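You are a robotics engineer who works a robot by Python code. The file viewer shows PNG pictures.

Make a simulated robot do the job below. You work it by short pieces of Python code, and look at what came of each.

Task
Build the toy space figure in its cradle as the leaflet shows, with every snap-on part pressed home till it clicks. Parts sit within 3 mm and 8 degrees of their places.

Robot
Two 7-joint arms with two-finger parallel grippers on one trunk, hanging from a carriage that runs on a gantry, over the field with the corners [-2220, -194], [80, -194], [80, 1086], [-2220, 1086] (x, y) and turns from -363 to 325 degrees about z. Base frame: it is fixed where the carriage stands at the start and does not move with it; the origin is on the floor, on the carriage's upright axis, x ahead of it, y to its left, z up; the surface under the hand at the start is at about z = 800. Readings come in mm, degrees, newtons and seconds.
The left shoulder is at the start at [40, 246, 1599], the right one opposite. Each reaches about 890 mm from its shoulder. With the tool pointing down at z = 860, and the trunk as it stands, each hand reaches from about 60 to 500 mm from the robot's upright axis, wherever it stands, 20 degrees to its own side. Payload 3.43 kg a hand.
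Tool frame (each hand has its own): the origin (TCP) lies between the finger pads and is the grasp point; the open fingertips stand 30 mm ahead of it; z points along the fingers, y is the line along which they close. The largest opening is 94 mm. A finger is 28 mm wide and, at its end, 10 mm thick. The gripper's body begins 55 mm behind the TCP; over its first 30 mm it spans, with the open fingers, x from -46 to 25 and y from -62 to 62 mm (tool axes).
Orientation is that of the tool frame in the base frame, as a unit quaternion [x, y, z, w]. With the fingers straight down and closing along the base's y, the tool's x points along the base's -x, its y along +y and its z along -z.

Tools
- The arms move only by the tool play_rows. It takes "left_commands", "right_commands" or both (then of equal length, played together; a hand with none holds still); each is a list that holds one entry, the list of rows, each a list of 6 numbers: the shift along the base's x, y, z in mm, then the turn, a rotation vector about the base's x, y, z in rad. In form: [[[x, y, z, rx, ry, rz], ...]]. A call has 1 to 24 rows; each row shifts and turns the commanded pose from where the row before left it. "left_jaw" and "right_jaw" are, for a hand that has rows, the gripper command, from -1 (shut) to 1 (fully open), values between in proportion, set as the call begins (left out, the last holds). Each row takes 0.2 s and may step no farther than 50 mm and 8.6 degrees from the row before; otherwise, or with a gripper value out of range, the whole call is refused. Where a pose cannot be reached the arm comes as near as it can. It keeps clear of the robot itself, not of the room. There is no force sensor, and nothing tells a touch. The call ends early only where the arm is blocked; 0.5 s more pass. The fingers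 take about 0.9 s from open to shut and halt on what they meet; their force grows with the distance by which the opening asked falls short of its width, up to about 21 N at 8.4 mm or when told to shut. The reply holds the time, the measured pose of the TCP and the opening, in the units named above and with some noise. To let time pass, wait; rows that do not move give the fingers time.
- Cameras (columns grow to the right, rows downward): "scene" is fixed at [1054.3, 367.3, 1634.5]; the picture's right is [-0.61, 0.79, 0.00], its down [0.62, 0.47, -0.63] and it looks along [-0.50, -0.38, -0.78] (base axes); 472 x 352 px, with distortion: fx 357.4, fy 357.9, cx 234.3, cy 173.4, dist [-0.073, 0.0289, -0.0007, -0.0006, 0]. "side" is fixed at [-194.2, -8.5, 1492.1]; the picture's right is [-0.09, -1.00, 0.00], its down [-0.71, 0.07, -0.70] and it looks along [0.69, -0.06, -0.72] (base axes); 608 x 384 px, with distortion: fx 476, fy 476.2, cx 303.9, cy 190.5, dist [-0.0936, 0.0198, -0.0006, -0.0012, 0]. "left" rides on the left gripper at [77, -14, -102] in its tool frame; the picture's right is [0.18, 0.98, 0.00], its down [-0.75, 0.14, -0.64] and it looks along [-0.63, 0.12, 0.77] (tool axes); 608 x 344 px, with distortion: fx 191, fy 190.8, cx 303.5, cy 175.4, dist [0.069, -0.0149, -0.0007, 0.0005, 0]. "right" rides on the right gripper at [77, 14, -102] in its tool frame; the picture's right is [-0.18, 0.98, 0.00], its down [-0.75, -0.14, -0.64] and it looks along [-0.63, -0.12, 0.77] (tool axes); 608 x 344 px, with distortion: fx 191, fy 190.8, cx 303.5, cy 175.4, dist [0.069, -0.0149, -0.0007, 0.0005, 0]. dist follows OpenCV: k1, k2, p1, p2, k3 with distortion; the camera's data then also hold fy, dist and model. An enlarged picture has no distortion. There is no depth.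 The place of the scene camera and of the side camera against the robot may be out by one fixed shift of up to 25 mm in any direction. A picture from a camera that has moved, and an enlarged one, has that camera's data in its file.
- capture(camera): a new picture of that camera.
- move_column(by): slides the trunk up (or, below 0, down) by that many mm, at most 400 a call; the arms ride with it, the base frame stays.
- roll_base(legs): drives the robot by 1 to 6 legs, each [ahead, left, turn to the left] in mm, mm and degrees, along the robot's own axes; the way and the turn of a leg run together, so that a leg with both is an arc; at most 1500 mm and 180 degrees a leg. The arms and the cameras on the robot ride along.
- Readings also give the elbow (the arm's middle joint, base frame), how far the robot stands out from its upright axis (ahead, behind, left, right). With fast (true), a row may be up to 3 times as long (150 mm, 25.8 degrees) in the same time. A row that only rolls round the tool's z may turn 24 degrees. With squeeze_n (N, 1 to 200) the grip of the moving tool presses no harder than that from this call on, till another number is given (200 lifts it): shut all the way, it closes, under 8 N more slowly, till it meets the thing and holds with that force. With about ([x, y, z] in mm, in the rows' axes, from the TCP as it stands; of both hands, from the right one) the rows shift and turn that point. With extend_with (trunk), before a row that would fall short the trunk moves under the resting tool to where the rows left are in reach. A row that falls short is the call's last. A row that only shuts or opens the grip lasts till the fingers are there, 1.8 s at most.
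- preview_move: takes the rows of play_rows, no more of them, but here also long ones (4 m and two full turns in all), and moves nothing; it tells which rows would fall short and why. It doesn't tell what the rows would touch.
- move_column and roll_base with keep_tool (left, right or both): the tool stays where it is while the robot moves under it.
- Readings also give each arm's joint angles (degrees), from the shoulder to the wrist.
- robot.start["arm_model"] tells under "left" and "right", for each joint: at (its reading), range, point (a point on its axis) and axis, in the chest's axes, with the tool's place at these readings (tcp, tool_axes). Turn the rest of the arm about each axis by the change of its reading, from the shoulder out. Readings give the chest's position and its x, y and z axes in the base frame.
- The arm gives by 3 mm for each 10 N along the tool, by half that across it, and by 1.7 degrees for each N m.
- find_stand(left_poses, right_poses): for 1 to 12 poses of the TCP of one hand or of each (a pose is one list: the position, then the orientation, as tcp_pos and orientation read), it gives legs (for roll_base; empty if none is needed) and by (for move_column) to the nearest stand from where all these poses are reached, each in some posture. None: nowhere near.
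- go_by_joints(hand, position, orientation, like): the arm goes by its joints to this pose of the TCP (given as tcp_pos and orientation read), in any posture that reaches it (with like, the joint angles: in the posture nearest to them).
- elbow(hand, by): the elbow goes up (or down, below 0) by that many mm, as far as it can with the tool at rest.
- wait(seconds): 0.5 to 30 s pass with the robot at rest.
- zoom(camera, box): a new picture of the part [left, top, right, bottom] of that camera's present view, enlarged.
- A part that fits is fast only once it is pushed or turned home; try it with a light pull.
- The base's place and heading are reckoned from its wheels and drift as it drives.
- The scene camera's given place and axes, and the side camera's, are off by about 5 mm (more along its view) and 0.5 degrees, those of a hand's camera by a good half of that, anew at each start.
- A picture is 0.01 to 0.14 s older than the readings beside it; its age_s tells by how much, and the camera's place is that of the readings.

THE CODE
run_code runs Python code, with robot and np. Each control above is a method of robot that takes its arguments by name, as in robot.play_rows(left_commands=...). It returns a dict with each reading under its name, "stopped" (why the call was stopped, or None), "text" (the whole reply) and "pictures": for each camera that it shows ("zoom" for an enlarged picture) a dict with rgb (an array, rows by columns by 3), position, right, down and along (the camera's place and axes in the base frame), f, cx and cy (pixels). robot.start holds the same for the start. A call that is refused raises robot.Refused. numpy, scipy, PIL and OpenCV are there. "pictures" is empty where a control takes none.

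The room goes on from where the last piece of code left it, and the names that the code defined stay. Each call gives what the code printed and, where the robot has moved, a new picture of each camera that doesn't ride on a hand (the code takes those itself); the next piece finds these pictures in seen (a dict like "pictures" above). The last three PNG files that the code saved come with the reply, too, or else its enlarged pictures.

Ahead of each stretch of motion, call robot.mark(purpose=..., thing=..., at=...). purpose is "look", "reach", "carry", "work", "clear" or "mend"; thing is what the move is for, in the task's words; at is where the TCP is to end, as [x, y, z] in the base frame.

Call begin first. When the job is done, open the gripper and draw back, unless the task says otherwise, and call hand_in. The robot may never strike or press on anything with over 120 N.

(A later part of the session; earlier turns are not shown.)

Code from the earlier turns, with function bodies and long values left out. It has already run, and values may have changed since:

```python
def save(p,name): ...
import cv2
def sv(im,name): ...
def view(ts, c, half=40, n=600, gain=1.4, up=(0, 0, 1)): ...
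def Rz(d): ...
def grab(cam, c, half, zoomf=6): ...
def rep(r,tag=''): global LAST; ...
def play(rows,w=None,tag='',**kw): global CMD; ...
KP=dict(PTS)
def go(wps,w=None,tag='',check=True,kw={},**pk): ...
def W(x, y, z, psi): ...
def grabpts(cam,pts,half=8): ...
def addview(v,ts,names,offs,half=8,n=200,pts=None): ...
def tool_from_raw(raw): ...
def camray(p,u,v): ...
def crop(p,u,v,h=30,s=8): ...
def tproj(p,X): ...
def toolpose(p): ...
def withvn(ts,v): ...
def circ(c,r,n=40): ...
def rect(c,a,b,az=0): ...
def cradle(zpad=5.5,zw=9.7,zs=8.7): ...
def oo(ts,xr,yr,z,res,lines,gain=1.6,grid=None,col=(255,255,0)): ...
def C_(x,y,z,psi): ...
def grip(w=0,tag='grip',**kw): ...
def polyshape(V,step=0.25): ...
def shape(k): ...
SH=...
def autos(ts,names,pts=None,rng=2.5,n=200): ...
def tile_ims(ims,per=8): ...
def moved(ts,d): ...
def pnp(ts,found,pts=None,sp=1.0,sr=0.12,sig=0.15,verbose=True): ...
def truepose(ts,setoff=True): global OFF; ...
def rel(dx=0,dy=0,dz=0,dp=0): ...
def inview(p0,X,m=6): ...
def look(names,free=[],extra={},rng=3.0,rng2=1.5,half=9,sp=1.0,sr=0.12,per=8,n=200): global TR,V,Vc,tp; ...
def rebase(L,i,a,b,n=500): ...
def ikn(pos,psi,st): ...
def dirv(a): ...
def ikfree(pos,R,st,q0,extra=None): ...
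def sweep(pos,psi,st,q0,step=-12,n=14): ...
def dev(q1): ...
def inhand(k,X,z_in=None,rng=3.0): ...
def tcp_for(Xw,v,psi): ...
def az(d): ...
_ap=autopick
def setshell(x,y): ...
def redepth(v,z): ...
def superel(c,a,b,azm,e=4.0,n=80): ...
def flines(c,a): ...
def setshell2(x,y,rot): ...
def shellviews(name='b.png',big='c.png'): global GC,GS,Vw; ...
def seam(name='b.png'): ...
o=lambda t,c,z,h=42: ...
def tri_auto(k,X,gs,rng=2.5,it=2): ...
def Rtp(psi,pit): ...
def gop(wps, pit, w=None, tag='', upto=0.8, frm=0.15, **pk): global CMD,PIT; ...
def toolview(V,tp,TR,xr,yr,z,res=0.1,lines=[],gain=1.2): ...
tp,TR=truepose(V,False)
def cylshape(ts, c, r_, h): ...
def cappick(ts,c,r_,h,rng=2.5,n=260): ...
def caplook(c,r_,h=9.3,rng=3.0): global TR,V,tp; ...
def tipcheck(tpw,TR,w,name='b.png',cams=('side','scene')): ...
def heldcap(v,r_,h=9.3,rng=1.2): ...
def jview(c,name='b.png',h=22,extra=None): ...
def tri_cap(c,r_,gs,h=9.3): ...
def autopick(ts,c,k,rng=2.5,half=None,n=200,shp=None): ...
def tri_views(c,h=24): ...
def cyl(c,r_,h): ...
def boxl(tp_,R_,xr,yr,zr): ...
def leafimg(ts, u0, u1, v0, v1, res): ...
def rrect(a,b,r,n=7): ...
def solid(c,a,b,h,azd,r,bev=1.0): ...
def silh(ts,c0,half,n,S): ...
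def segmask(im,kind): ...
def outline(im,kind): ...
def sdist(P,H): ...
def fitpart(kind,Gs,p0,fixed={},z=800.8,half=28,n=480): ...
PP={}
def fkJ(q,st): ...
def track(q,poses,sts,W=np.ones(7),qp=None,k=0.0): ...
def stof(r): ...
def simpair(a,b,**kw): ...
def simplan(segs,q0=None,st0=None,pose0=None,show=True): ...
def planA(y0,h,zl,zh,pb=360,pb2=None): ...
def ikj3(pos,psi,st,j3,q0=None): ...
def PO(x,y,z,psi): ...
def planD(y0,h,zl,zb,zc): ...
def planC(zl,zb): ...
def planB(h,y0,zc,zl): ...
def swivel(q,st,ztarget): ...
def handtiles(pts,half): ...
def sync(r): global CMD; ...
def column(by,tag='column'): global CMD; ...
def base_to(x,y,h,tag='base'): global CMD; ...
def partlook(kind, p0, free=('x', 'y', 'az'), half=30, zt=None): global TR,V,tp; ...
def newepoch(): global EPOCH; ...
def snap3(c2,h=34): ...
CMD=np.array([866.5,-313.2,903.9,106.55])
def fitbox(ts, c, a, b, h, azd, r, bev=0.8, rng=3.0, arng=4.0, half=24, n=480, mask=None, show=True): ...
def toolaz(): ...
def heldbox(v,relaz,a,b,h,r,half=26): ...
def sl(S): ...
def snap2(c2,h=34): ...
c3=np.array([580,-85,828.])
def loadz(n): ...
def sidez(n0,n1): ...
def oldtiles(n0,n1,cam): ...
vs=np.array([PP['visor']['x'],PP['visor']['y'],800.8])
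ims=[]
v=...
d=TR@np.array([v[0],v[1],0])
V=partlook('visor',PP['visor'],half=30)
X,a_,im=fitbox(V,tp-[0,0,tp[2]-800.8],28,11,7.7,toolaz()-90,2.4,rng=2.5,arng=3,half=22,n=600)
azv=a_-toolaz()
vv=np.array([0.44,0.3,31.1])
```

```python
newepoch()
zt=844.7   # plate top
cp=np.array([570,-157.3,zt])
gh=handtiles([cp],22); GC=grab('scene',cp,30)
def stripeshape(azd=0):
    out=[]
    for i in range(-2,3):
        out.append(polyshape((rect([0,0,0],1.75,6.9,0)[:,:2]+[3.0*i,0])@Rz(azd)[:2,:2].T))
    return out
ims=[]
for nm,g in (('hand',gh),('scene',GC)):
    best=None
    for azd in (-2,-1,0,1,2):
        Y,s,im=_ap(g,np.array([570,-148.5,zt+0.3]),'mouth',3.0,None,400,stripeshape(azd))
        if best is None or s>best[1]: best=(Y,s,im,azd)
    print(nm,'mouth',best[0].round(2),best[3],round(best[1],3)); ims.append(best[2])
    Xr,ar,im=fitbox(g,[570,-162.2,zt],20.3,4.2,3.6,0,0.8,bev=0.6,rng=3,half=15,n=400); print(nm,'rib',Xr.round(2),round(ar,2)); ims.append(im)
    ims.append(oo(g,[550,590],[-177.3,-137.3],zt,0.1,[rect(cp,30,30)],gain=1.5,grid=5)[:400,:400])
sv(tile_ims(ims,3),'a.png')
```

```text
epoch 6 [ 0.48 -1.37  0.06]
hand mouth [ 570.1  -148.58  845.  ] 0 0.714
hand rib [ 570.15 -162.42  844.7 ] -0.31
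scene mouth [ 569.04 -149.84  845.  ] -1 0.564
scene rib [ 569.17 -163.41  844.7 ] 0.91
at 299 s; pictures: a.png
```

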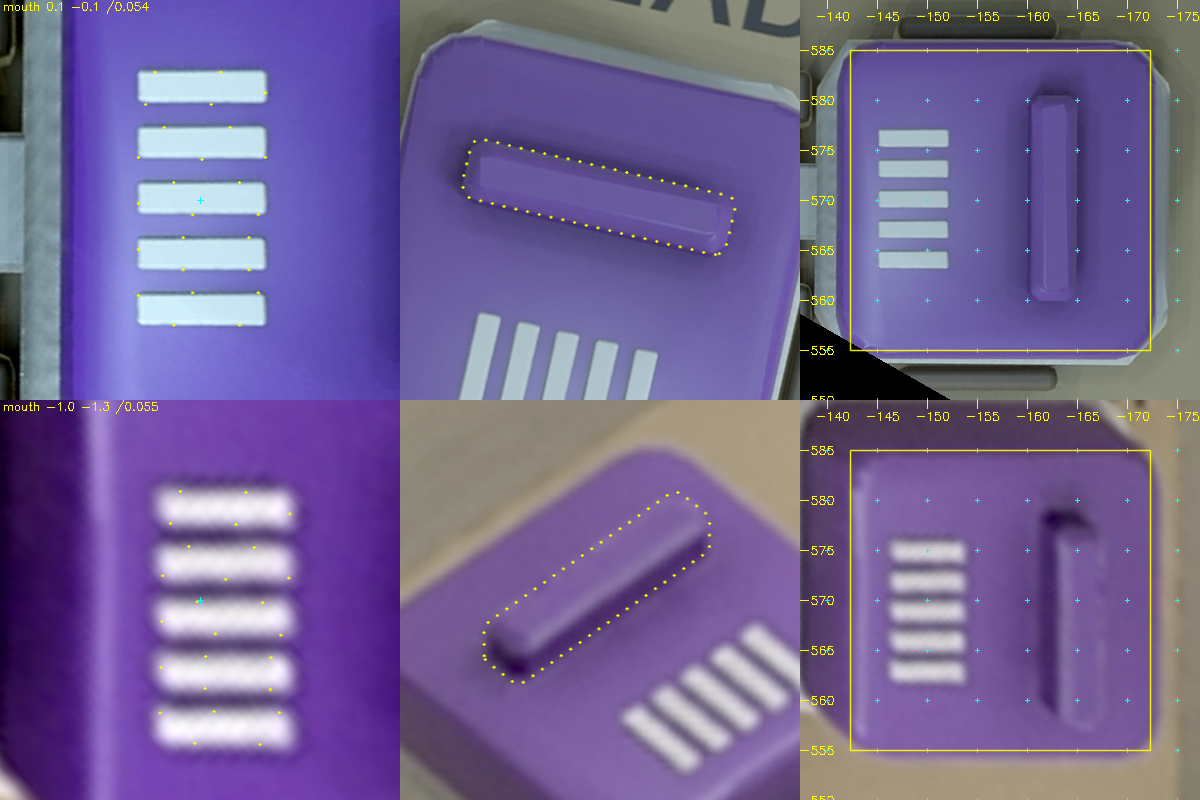

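```python
_shape0=shape
def shape(k):
    if k.startswith('mouth'): return [polyshape(np.array([[1,1],[-1,1],[-1,-1],[1,-1],[1,1]])*[0.87,3.45]+[3.0*i,0]) for i in range(-2,3)]
    return _shape0(k)
SH['mouth']=('m',)
KP['mouth0']=np.array([569.7,-149.2,846.0]); frib=np.array([569.78,-163.0,849.3])
OFF=np.array([-1.8,1.2,2.2,-0.1]); psi=90.1
T=tcp_for([frib[0],frib[1],852.8],vv,psi); print(T)
go([C_(T[0]+5,T[1]-1,T[2]+9,psi+5),C_(*T,psi)],tag='hover visor',blend=8,vend=14)
f1,f2=look(['screw1','screw3'],free=['mouth0'],rng=3.5,rng2=1.0,sp=2.0,sr=0.12,half=13)
X,a_,im=heldbox(vv,-90.1,28,11,7.7,2.4,half=24)
print('err vs rib (by mouth)',(X-(f1['mouth0']+[0.08,-13.8,0]))[:2].round(2))
sv(np.hstack([im,view(grab('scene',frib,28),frib,26,480,1.7)]),'b.png')
```

```text
[ 569.4807684  -163.44052293  883.9       ]
hover visor t 302.3 stop None tcp [569.9, -163.3, 882.7] psi 90.16 tilt [-0.65 -0.  ] w 27.2 | cmd [ 567.68 -162.24  886.1    90.  ] 
    q [9.2, 36.2, 73.1, 54.6, 19.8, -92.5, 64.1] elb [219.7, -99.1, 1095.7] chest [-254.1, -27.1, 1344.0] hd 70.7 L [-159.2, 426.2, 813.7]
true tcp [ 570.58 -165.7   883.72] psi 90.18 tilt [-0.49 -0.07] OFF [-2.9   3.46  2.38 -0.18]
pnp shift [-2.38  0.5  -0.87] turn [ 0.01  0.03 -0.02] res {'screw1': 0.01, 'screw3': 0.0}
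true tcp [ 568.13 -165.17  882.84] psi 90.17 tilt [-0.51 -0.06] OFF [-0.45  2.93  3.26 -0.17]
mouth0 [ 569.2  -149.12  846.  ] moved [-0.5   0.08]
held world [ 568.36 -164.54  851.74] az 0.27 in hand [ 0.67  0.5  31.1 ] rel -89.90
err vs rib (by mouth) [-0.92 -1.62]
at 302 s; pictures: scene, side, a.png, b.png
```

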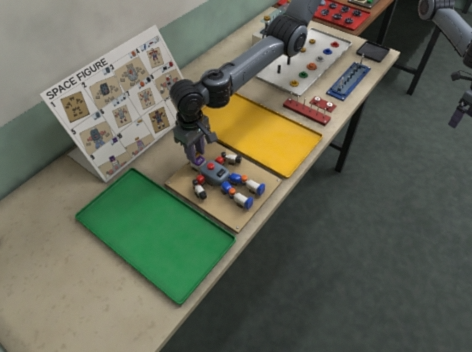

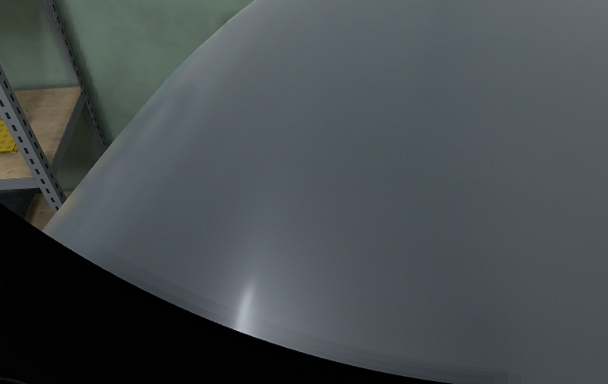

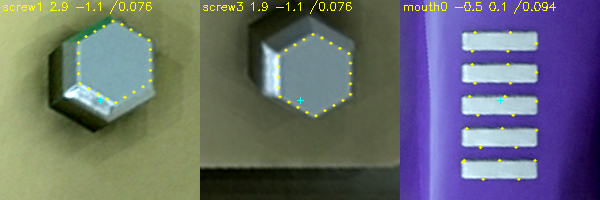

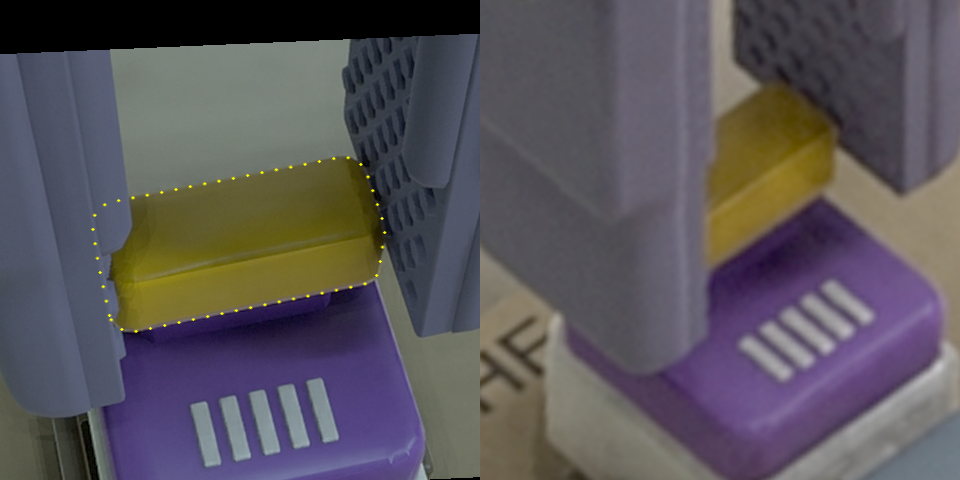

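```python
play([[0.6,1.15,-0.6,0,0,0],[0,0,-0.7,0,0,0]],tag='corr')
def vlook():
    global X
    f1,f2=look(['screw1','screw3'],free=['mouth0'],rng=3.8,rng2=1.0,sp=2.0,sr=0.12,half=13)
    X,a_,im=heldbox(vv,-90.1,28,11,7.7,2.4,half=24)
    err=(X-(f1['mouth0']+[0.08,-13.8,0]))[:2]; print('err vs rib (by mouth)',err.round(2)); return err,im
err,im=vlook(); sv(im,'b.png')
```

```text
corr t 303.0 stop None tcp [568.8, -162.5, 882.4] psi 90.16 tilt [-0.65 -0.  ] w 27.2 | cmd [ 568.28 -161.09  884.8    90.  ] 
    q [9.4, 36.1, 72.8, 54.5, 19.9, -92.3, 64.2] elb [220.8, -100.9, 1091.6] chest [-254.9, -26.6, 1342.9] hd 70.7 L [-157.6, 425.4, 813.7]
true tcp [ 568.9  -162.88  881.78] psi 90.12 tilt [-0.59 -0.01] OFF [-0.62  1.79  3.02 -0.12]
pnp shift [-0.19  0.11 -0.08] turn [0.   0.02 0.03] res {'screw1': 0.02, 'screw3': 0.02}
true tcp [ 568.72 -162.78  881.71] psi 90.15 tilt [-0.62 -0.01] OFF [-0.44  1.69  3.09 -0.15]
mouth0 [ 569.54 -149.12  846.  ] moved [-0.16  0.08]
held world [ 568.92 -162.06  850.61] az 0.35 in hand [ 0.73  0.54 31.09] rel -89.80
err vs rib (by mouth) [-0.7   0.86]
at 303 s; pictures: scene, side, a.png, b.png
```

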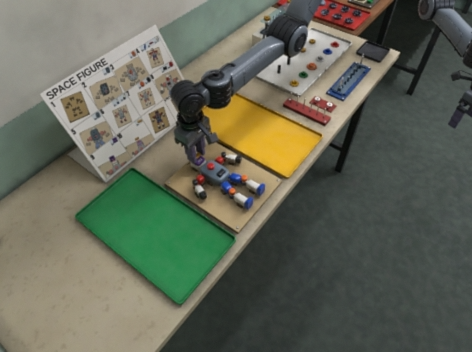

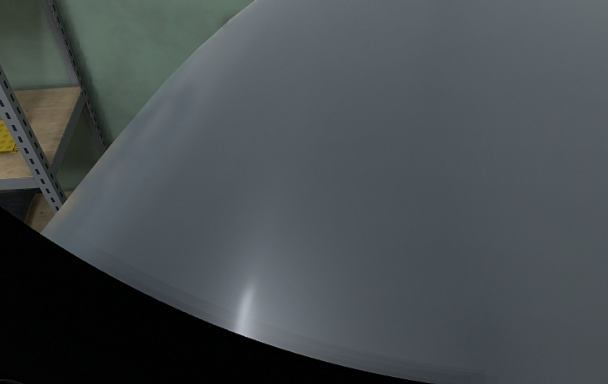

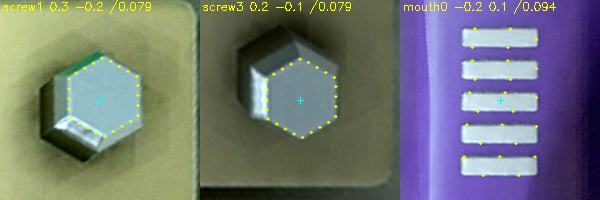

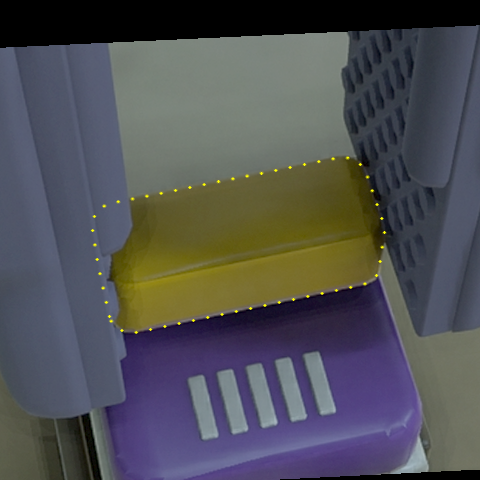

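```python
play([[0.4,-0.45,-1.0,0,0,0]],tag='corr')
err,im=vlook()
if np.abs(err).max()<0.65:
    play([[-0.3*err[0],-0.3*err[1],-1.3,0,0,0],[0,0,-1.4,0,0,0],[0,0,-1.3,0,0,0]],tag='seat')
    err,im=vlook()
sv(np.hstack([im,view(grab('scene',frib,28),frib,26,480,1.7)]),'b.png')
```

```text
corr t 303.4 stop None tcp [570.9, -163.0, 880.2] psi 90.16 tilt [-0.65 -0.  ] w 27.2 | cmd [ 568.68 -161.54  883.8    90.  ] 
    q [9.5, 36.3, 73.0, 54.0, 19.8, -92.1, 64.2] elb [220.7, -96.2, 1094.4] chest [-254.8, -26.6, 1342.9] hd 70.7 L [-157.4, 425.4, 813.7]
true tcp [ 570.74 -164.46  880.98] psi 90.13 tilt [-0.58  0.06] OFF [-2.06  2.92  2.82 -0.13]
pnp shift [-1.38  0.67 -0.27] turn [0.01 0.04 0.03] res {'screw1': 0.02, 'screw3': 0.02}
true tcp [ 569.33 -163.79  880.72] psi 90.16 tilt [-0.62  0.07] OFF [-0.65  2.25  3.08 -0.16]
mouth0 [ 569.52 -149.6   846.  ] moved [-0.18 -0.4 ]
held world [ 569.49 -163.04  849.62] az 0.37 in hand [ 0.71  0.5  31.1 ] rel -89.79
err vs rib (by mouth) [-0.11  0.36]
seat t 304.4 stop None tcp [570.8, -161.9, 877.5] psi 90.16 tilt [-0.65 -0.  ] w 27.2 | cmd [ 568.71 -161.65  879.8    90.  ] 
    q [9.7, 36.4, 73.1, 53.2, 19.7, -91.4, 64.1] elb [221.7, -99.5, 1091.9] chest [-254.7, -26.5, 1342.9] hd 70.7 L [-157.3, 425.6, 813.7]
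true tcp [ 570.18 -162.17  877.91] psi 90.15 tilt [-0.63  0.05] OFF [-1.46  0.53  1.89 -0.15]
pnp shift [-0.17 -1.43 -0.25] turn [-0.01 -0.01 -0.01] res {'screw1': 0.01, 'screw3': 0.01}
true tcp [ 570.   -163.63  877.68] psi 90.14 tilt [-0.63  0.04] OFF [-1.29  1.98  2.12 -0.14]
mouth0 [ 569.96 -149.72  846.  ] moved [ 0.26 -0.52]
held world [ 570.08 -162.91  846.58] az 0.18 in hand [ 0.69  0.42 31.1 ] rel -89.96
err vs rib (by mouth) [0.04 0.61]
at 304 s; pictures: scene, side, a.png, b.png
```

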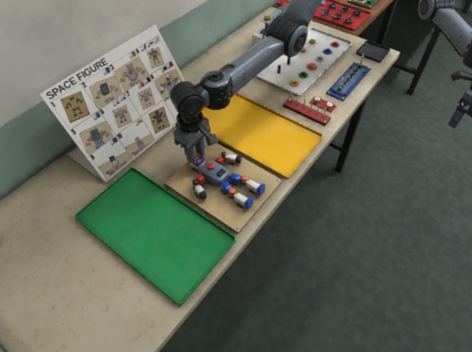

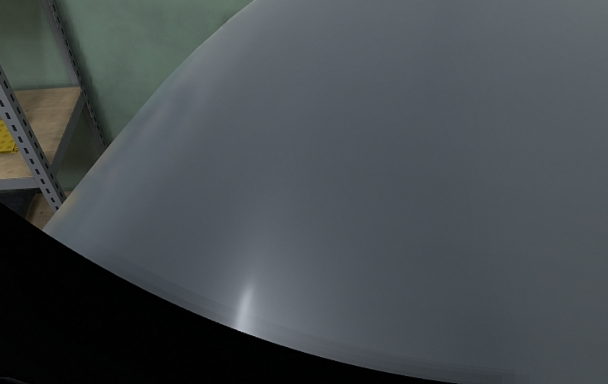

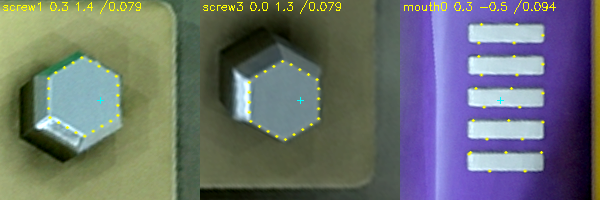

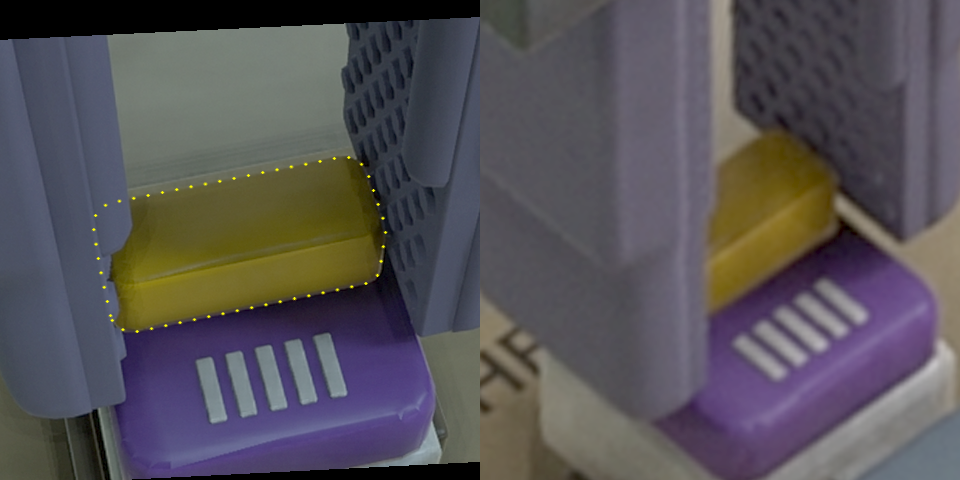

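```python
robot.mark(purpose='work',thing='yellow visor (press home)',at=[570,-163.6,876.2])
play([[-0.15,0,-1.8,0,0,0]]*4+[[0]*6],tag='press')
err,im=vlook()
cf=np.array([570,-152,842.])
PRESS=snap2(cf,40); sv(PRESS,'b.png')
TVp=toolview(handtiles([tp+TR@[10,0,31]],40),tp,TR,(-20,55),(-35,35),31,0.15)
```

```text
press t 305.5 stop None tcp [572.3, -162.7, 877.4] psi 90.16 tilt [-0.73  0.08] w 27.3 | cmd [ 568.11 -161.65  872.6    90.  ] 
    q [9.8, 36.7, 73.2, 52.6, 19.6, -91.2, 64.1] elb [223.2, -98.5, 1098.1] chest [-253.0, -26.5, 1344.2] hd 70.7 L [-157.7, 425.4, 812.9]
true tcp [ 572.81 -164.36  877.43] psi 90.16 tilt [-0.74  0.06] OFF [-4.69  2.71 -4.83 -0.16]
pnp shift [-1.5  -0.07 -0.28] turn [0.   0.03 0.01] res {'screw1': 0.01, 'screw3': 0.01}
true tcp [ 571.26 -164.43  877.16] psi 90.17 tilt [-0.77  0.06] OFF [-3.15  2.78 -4.56 -0.17]
mouth0 [ 571.04 -150.44  846.  ] moved [ 1.34 -1.24]
held world [ 571.15 -163.75  846.06] az 0.31 in hand [ 0.65  0.32 31.09] rel -89.86
err vs rib (by mouth) [0.03 0.49]
at 306 s; pictures: scene, side, a.png, b.png
```

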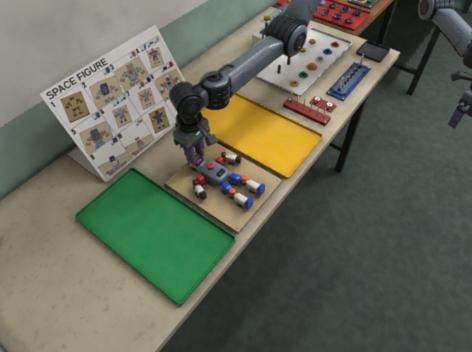

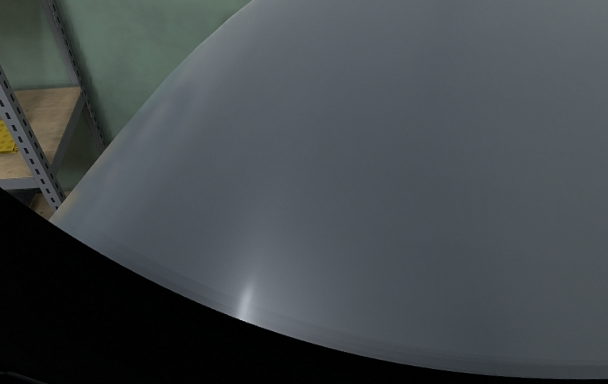

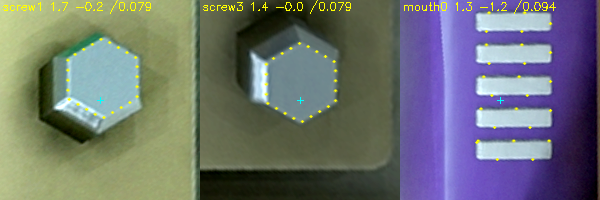

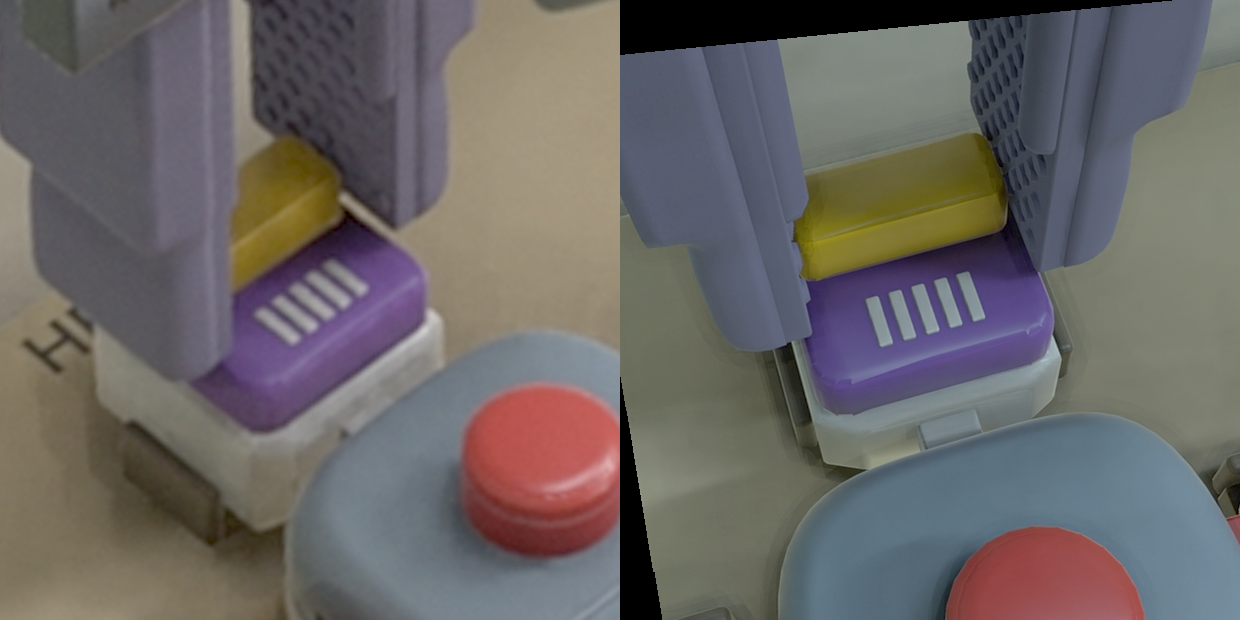

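```python
cz=np.array([569,-158.5,847.])
gs_=grab('scene',cz,20); gh=handtiles([cz],18)
L=sl(solid(X,28,11,7.7,0.3,2.4,0.8))
sv(np.hstack([view(gs_,cz,18,760,2.2),view(gh,cz,18,760,2.2)]),'a.png')
Ys=_ap(gs_,np.array([571,-150.4,846.0]),'mouth',2.0,None,300,shape('mouth'))[0]; print('mouth by scene',Ys.round(2))
```

```text
mouth by scene [ 571.12 -150.42  846.  ]
at 306 s; pictures: a.png
```

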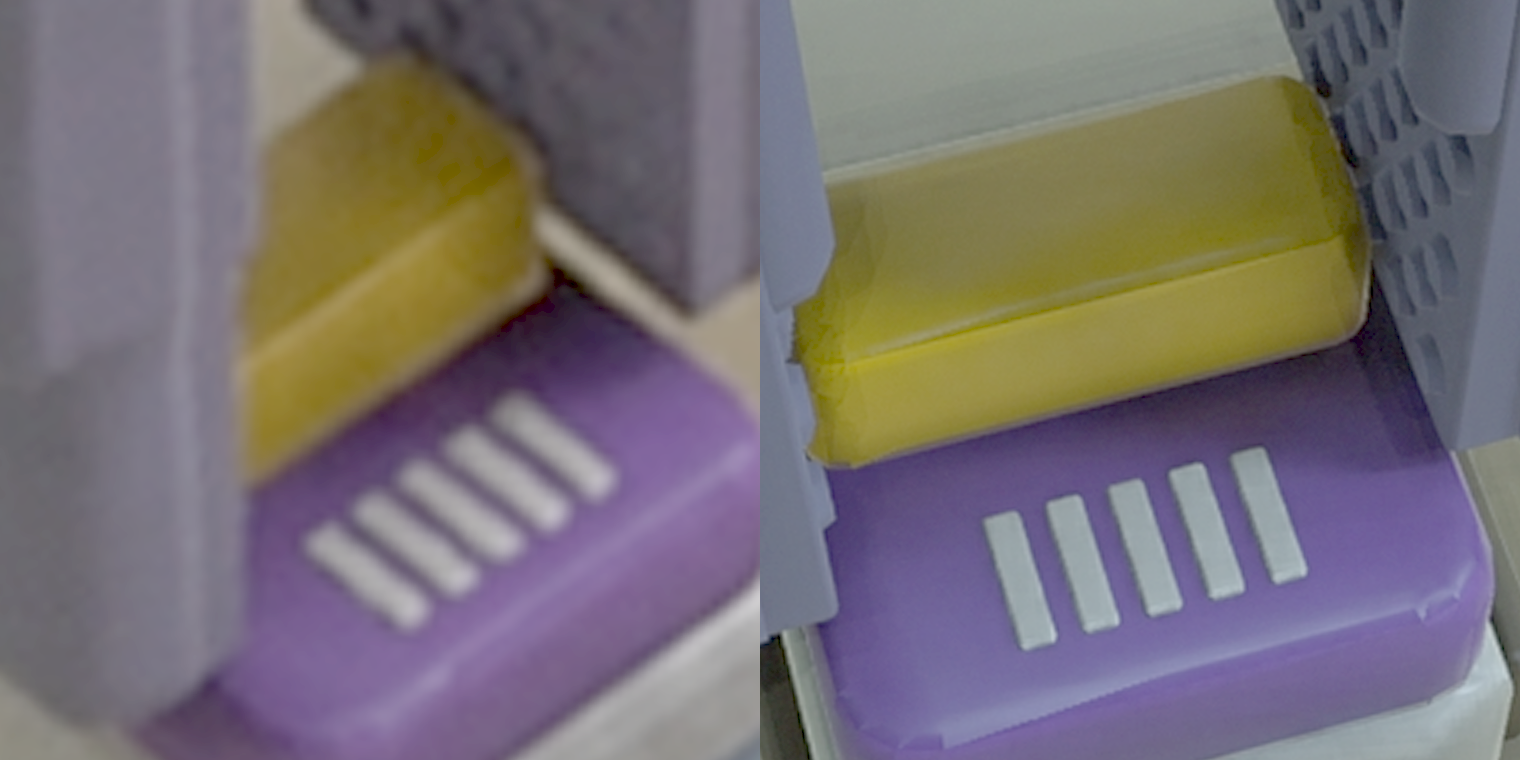

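```python
robot.mark(purpose='work',thing='yellow visor (light pull)',at=[570,-163.6,879.3])
play([[0.1,0,2.1,0,0,0]]*3+[[0.05,0,1.0,0,0,0]]*3,tag='pull')
err,im=vlook()
sv(np.vstack([PRESS,snap2(cf,40)]),'b.png')
TVq=toolview(handtiles([tp+TR@[10,0,31]],40),tp,TR,(-20,55),(-35,35),31,0.15)
sv(np.hstack([TVp,TVq,cv2.absdiff(TVp,TVq)*3]),'c.png')
sv(view(grab('scene',c3,60),c3,58,900,1.9),'a.png')
```

```text
pull t 306.8 stop None tcp [570.3, -162.2, 878.5] psi 90.16 tilt [-0.65 -0.  ] w 27.2 | cmd [ 568.56 -161.65  881.9    90.  ] 
    q [9.6, 36.4, 73.0, 53.3, 19.9, -91.5, 64.0] elb [219.0, -99.7, 1096.1] chest [-254.1, -27.0, 1343.5] hd 70.7 L [-158.6, 426.0, 813.2]
true tcp [ 570.09 -164.11  878.78] psi 90.17 tilt [-0.64 -0.08] OFF [-1.53  2.46  3.12 -0.17]
pnp shift [-0.5   0.35 -0.89] turn [0.01 0.01 0.  ] res {'screw1': 0.01, 'screw3': 0.0}
true tcp [ 569.57 -163.74  877.88] psi 90.17 tilt [-0.65 -0.07] OFF [-1.01  2.09  4.02 -0.17]
mouth0 [ 569.44 -150.14  846.  ] moved [-0.26 -0.94]
held world [ 569.62 -163.12  846.78] az 0.32 in hand [ 0.66  0.41 31.1 ] rel -89.85
err vs rib (by mouth) [0.1  0.82]
at 307 s; pictures: scene, side, b.png, c.png, a.png
```

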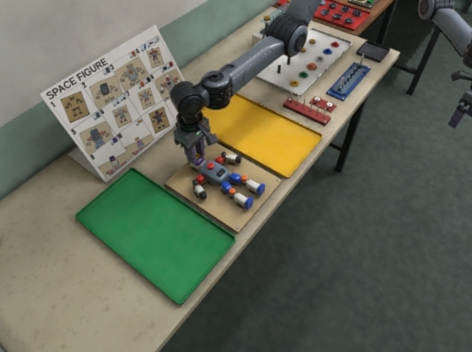

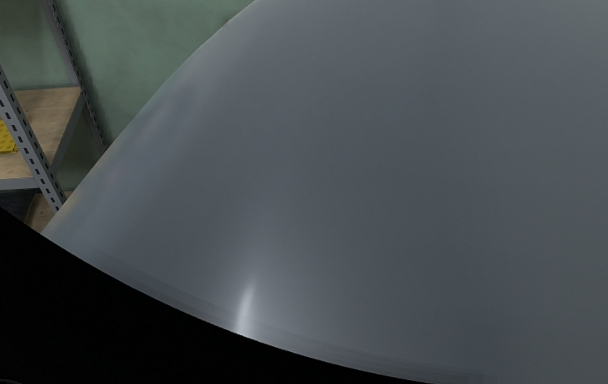

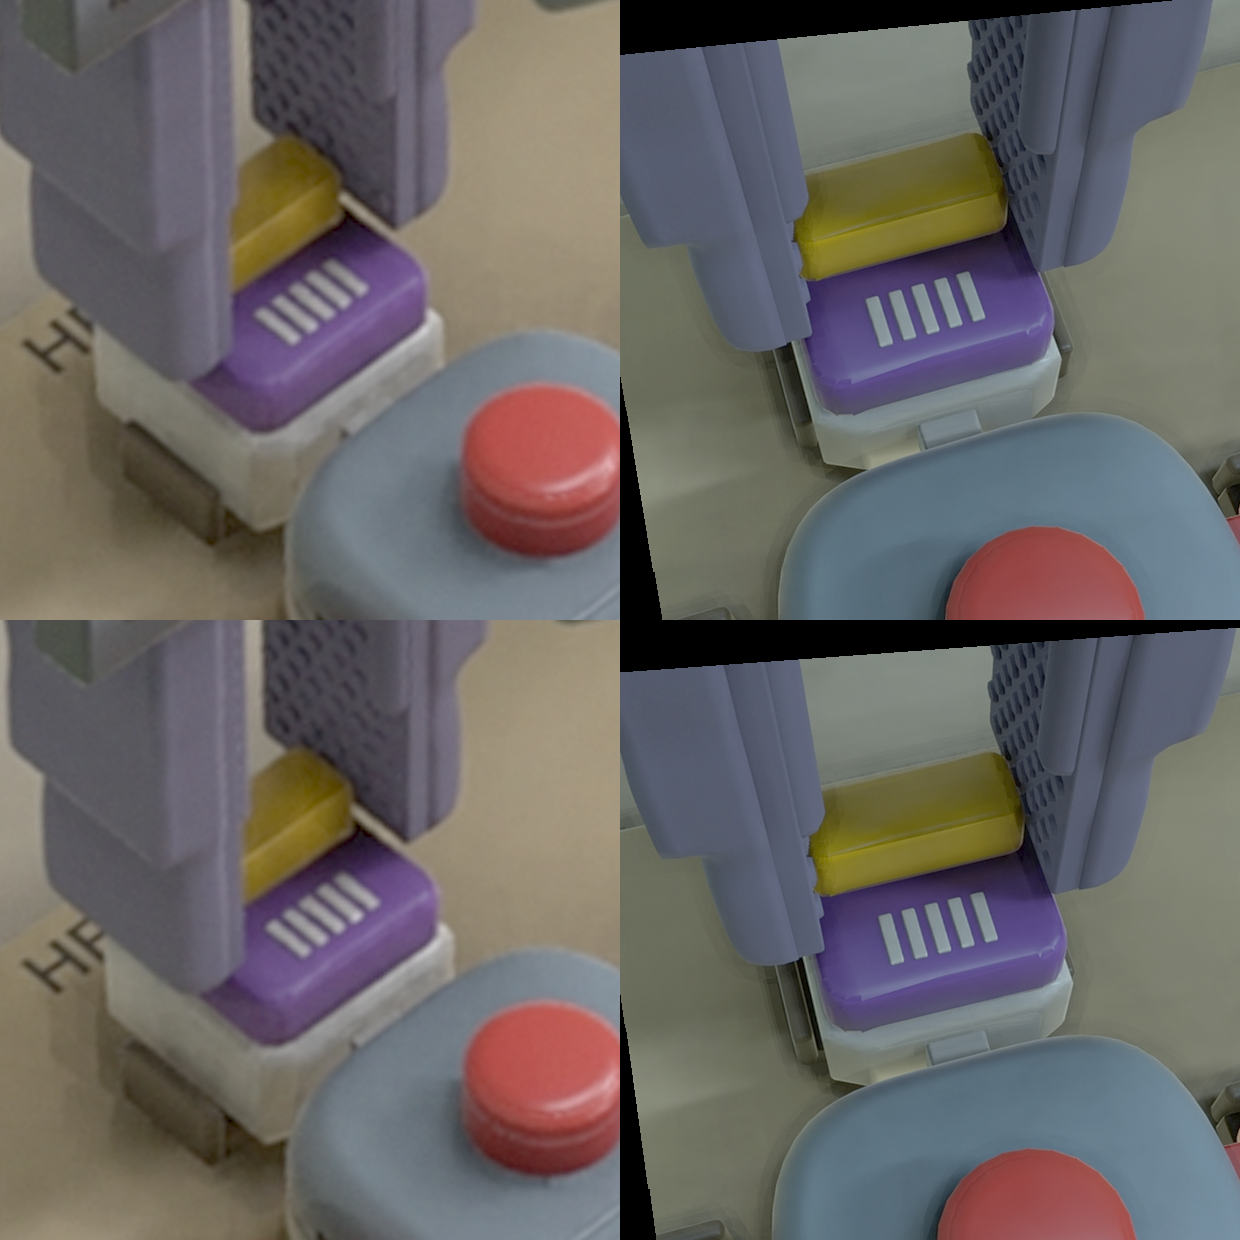

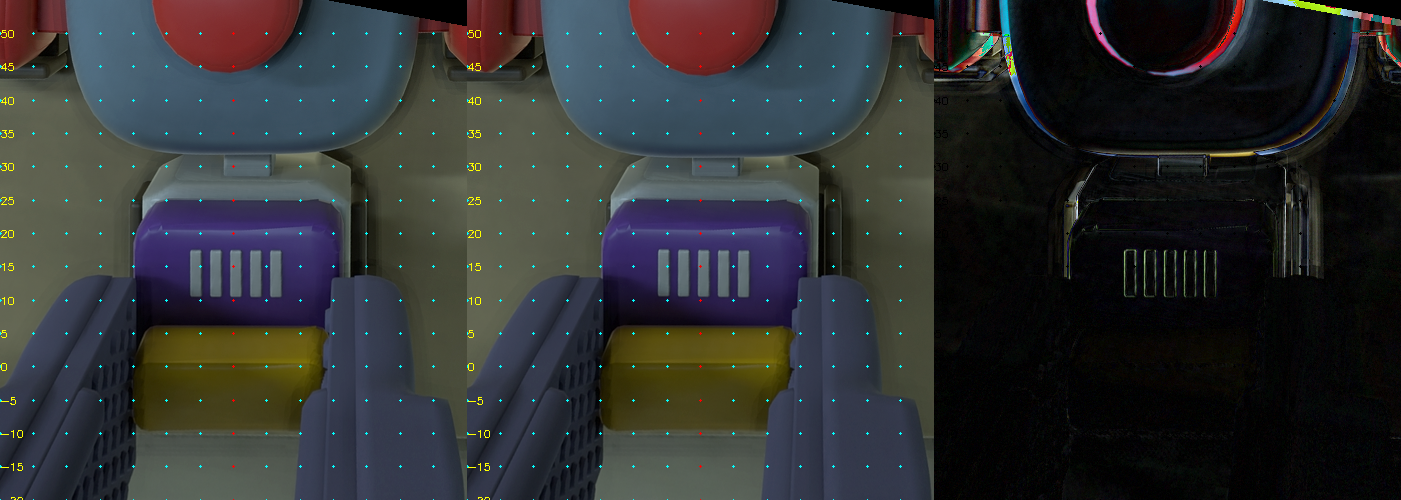

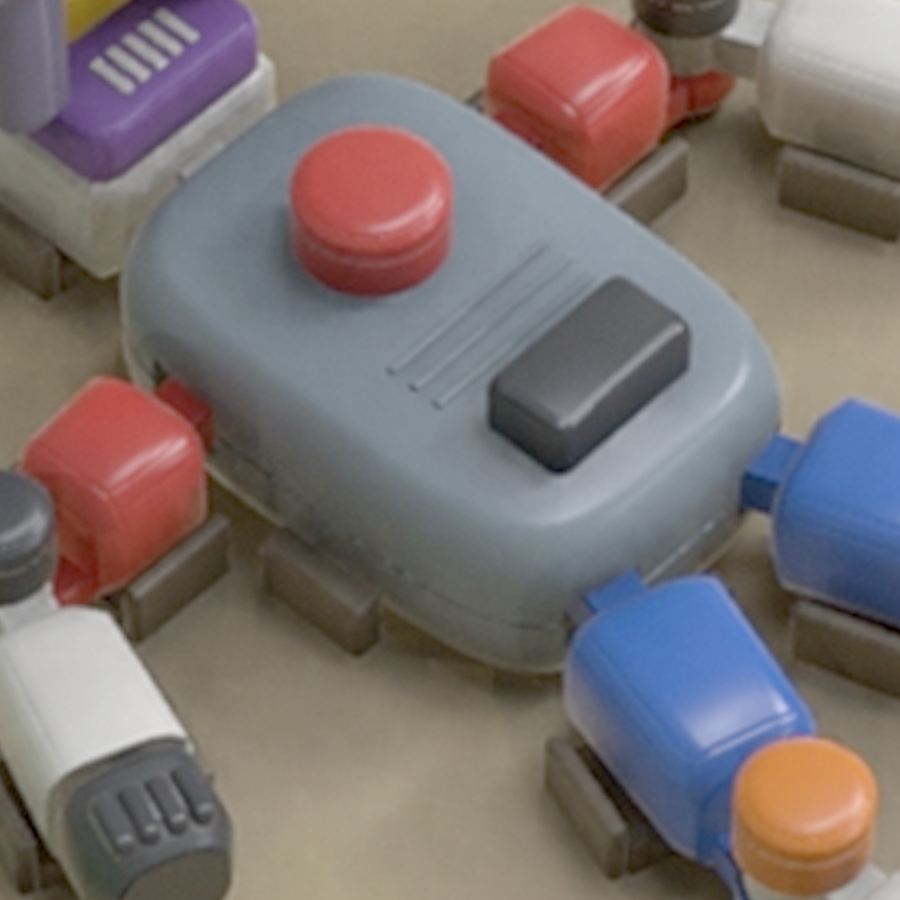

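```python
play([[0.1,0,0.9,0,0,0],[0,0,0.9,0,0,0]],tag='pull')
err,im=vlook()
sv(np.vstack([PRESS,snap2(cf,40)]),'b.png')
TVq=toolview(handtiles([tp+TR@[10,0,31]],40),tp,TR,(-20,55),(-35,35),31,0.15)
sv(np.hstack([TVp,TVq,cv2.absdiff(TVp,TVq)*3]),'c.png')
sv(view(grab('scene',c3,60),c3,58,900,1.9),'a.png')
```

```text
pull t 307.5 stop None tcp [570.8, -163.3, 881.2] psi 90.16 tilt [-0.65 -0.  ] w 27.2 | cmd [ 568.66 -161.65  883.7    90.  ] 
    q [9.5, 36.5, 73.0, 53.7, 19.9, -92.0, 64.0] elb [220.5, -99.8, 1092.9] chest [-254.1, -27.0, 1343.6] hd 70.7 L [-158.6, 425.9, 813.1]
true tcp [ 570.13 -164.61  883.18] psi 90.11 tilt [-0.57 -0.03] OFF [-1.47  2.96  0.52 -0.11]
pnp shift [-0.13  0.09 -2.21] turn [0.01 0.02 0.04] res {'screw1': 0.03, 'screw3': 0.02}
true tcp [ 570.02 -164.51  880.96] psi 90.15 tilt [-0.59 -0.01] OFF [-1.36  2.86  2.74 -0.15]
mouth0 [ 569.52 -150.82  846.  ] moved [-0.18 -1.62]
held world [ 570.29 -163.9   849.86] az 0.32 in hand [ 0.61  0.59 31.1 ] rel -89.83
err vs rib (by mouth) [0.69 0.72]
at 308 s; pictures: scene, side, b.png, c.png, a.png
```

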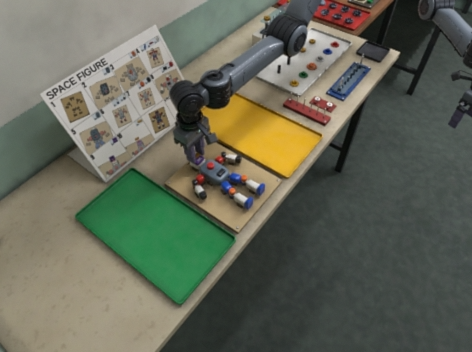

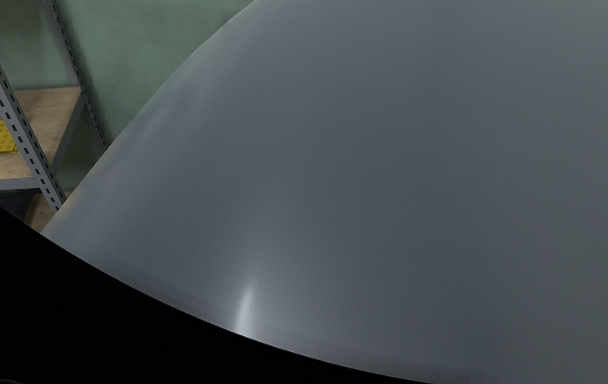

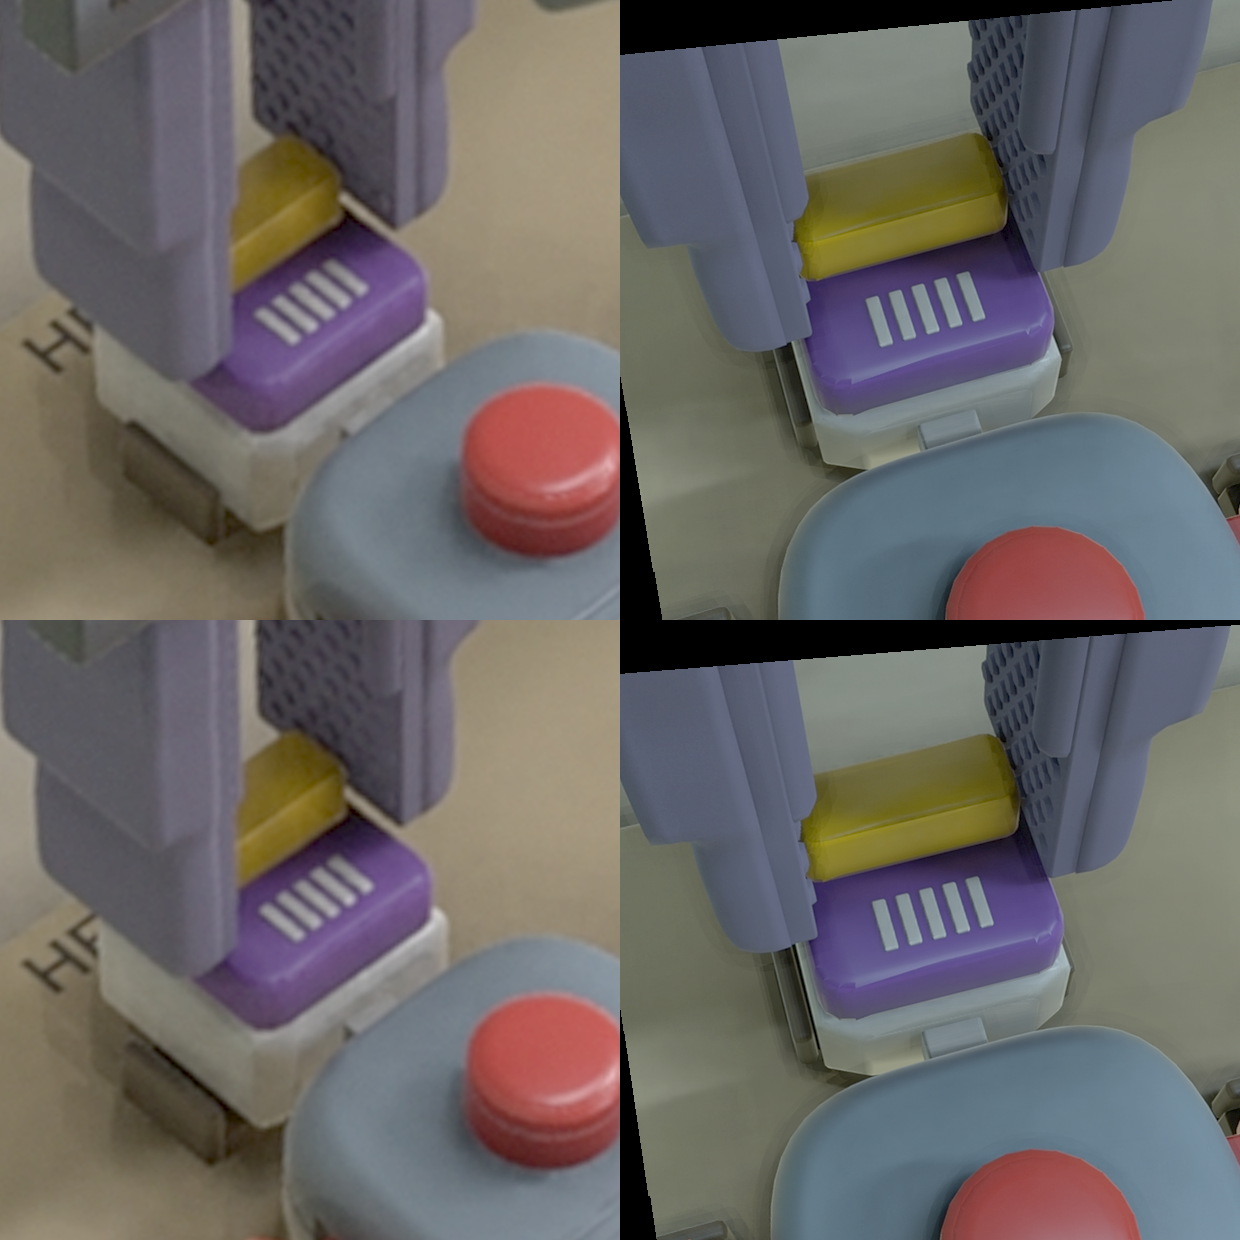

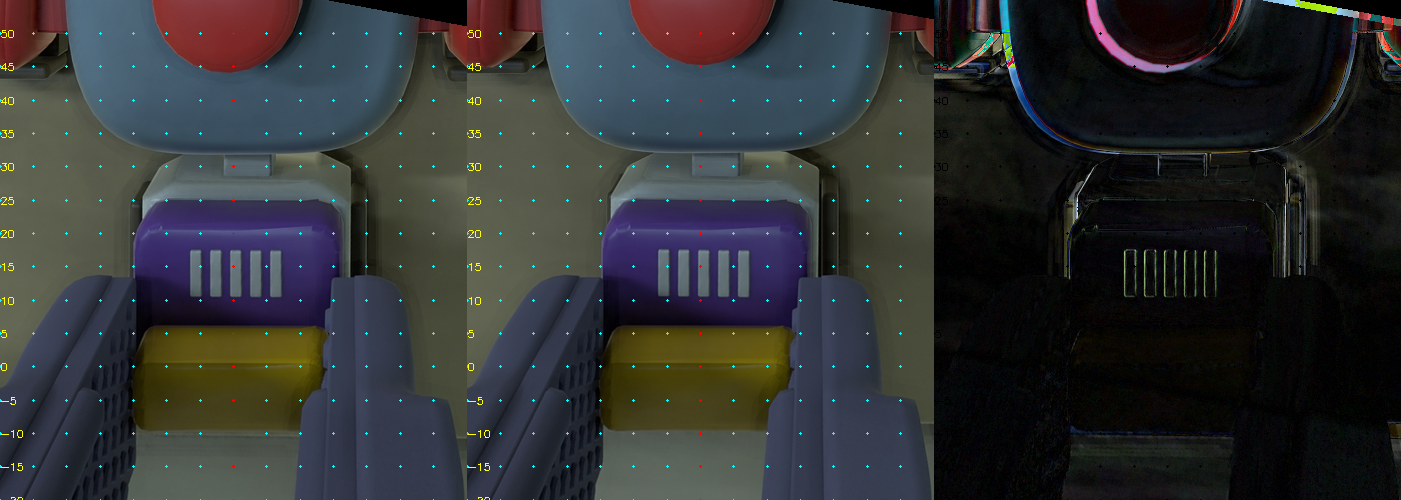

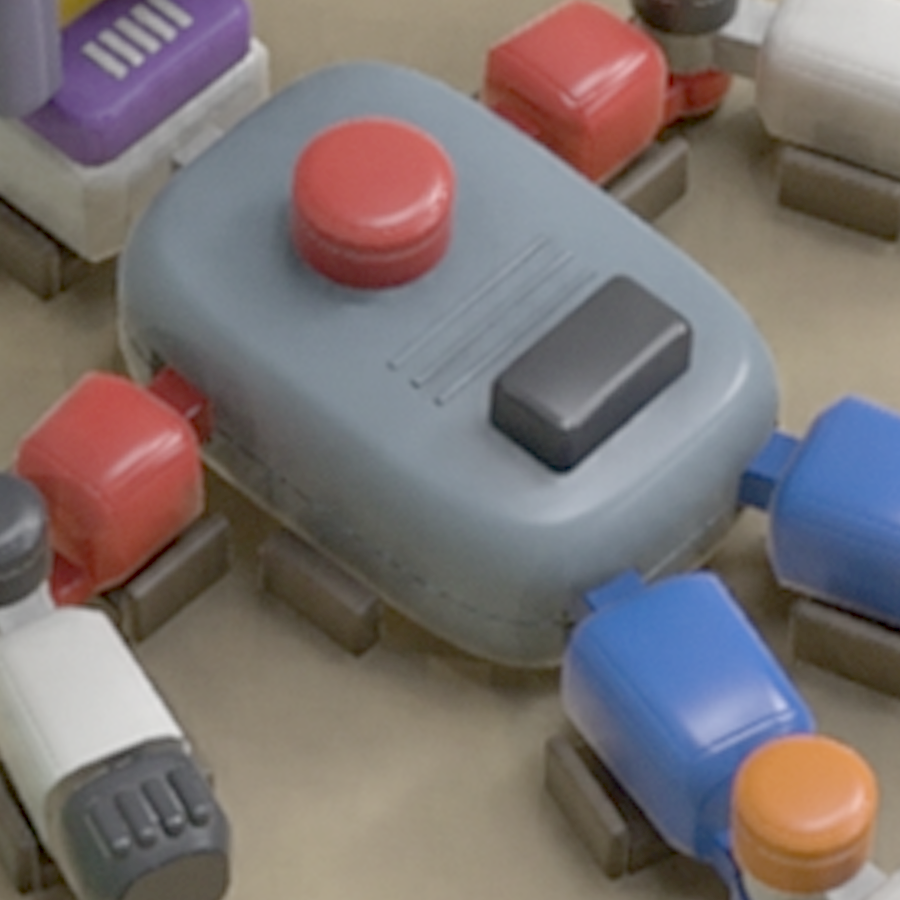

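```python
robot.mark(purpose='clear',thing='yellow visor',at=[530,-110,985])
play([[0,0.5,-1.2,0,0,0],[0,0,-1.3,0,0,0],[0,0,-1.2,0,0,0]],tag='down')
err,im=vlook()
grip(42,'open')
go([rel(dz=35),rel(dx=-40,dy=55,dz=105)],w=94,tag='draw back',blend=16)
cA=np.array([570,-62,832.]); GC=grab('scene',cA,150)
sv(view(GC,cA,140,1300,1.7),'a.png')
save(robot.capture(camera='right')['pictures']['right'],'c.png')
```

```text
down t 308.4 stop None tcp [572.1, -162.7, 877.2] psi 90.00 tilt [-0.16  0.16] w 27.2 | cmd [ 568.66 -161.15  880.     90.  ] 
    q [9.8, 36.3, 73.4, 53.4, 19.8, -91.1, 63.8] elb [219.2, -96.9, 1094.0] chest [-254.1, -27.0, 1343.6] hd 70.7 L [-158.6, 426.0, 813.1]
true tcp [ 570.89 -163.98  878.68] psi 90.10 tilt [-0.25  0.27] OFF [-2.22  2.83  1.32 -0.1 ]
pnp shift [-0.5   0.2  -1.28] turn [0.01 0.03 0.03] res {'screw1': 0.02, 'screw3': 0.02}
true tcp [ 570.39 -163.78  877.4 ] psi 90.13 tilt [-0.27  0.28] OFF [-1.72  2.63  2.6  -0.13]
mouth0 [ 570.52 -149.78  846.  ] moved [ 0.82 -0.58]
held world [ 570.82 -163.    846.3 ] az 0.10 in hand [ 0.62  0.58 31.11] rel -90.04
err vs rib (by mouth) [0.22 0.58]
open t 309.1 stop None tcp [572.1, -162.8, 877.3] psi 90.00 tilt [-0.16  0.16] w 42.4 | cmd [ 568.66 -161.15  880.     90.  ] 
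    q [9.8, 36.3, 73.4, 53.4, 19.8, -91.1, 63.8] elb [219.2, -96.9, 1094.0] chest [-254.0, -27.1, 1343.6] hd 70.7 L [-158.5, 425.9, 813.1]
draw back t 310.7 stop None tcp [529.5, -107.9, 980.9] psi 90.00 tilt [-0.08  0.24] w 94.0 | cmd [ 528.66 -106.15  985.     90.  ] 
    q [3.8, 31.2, 63.7, 80.9, 26.2, -113.1, 68.6] elb [190.4, -111.9, 1069.6] chest [-254.0, -27.1, 1343.6] hd 70.7 L [-158.5, 425.9, 813.1]
at 311 s; pictures: scene, side, a.png, c.png
```

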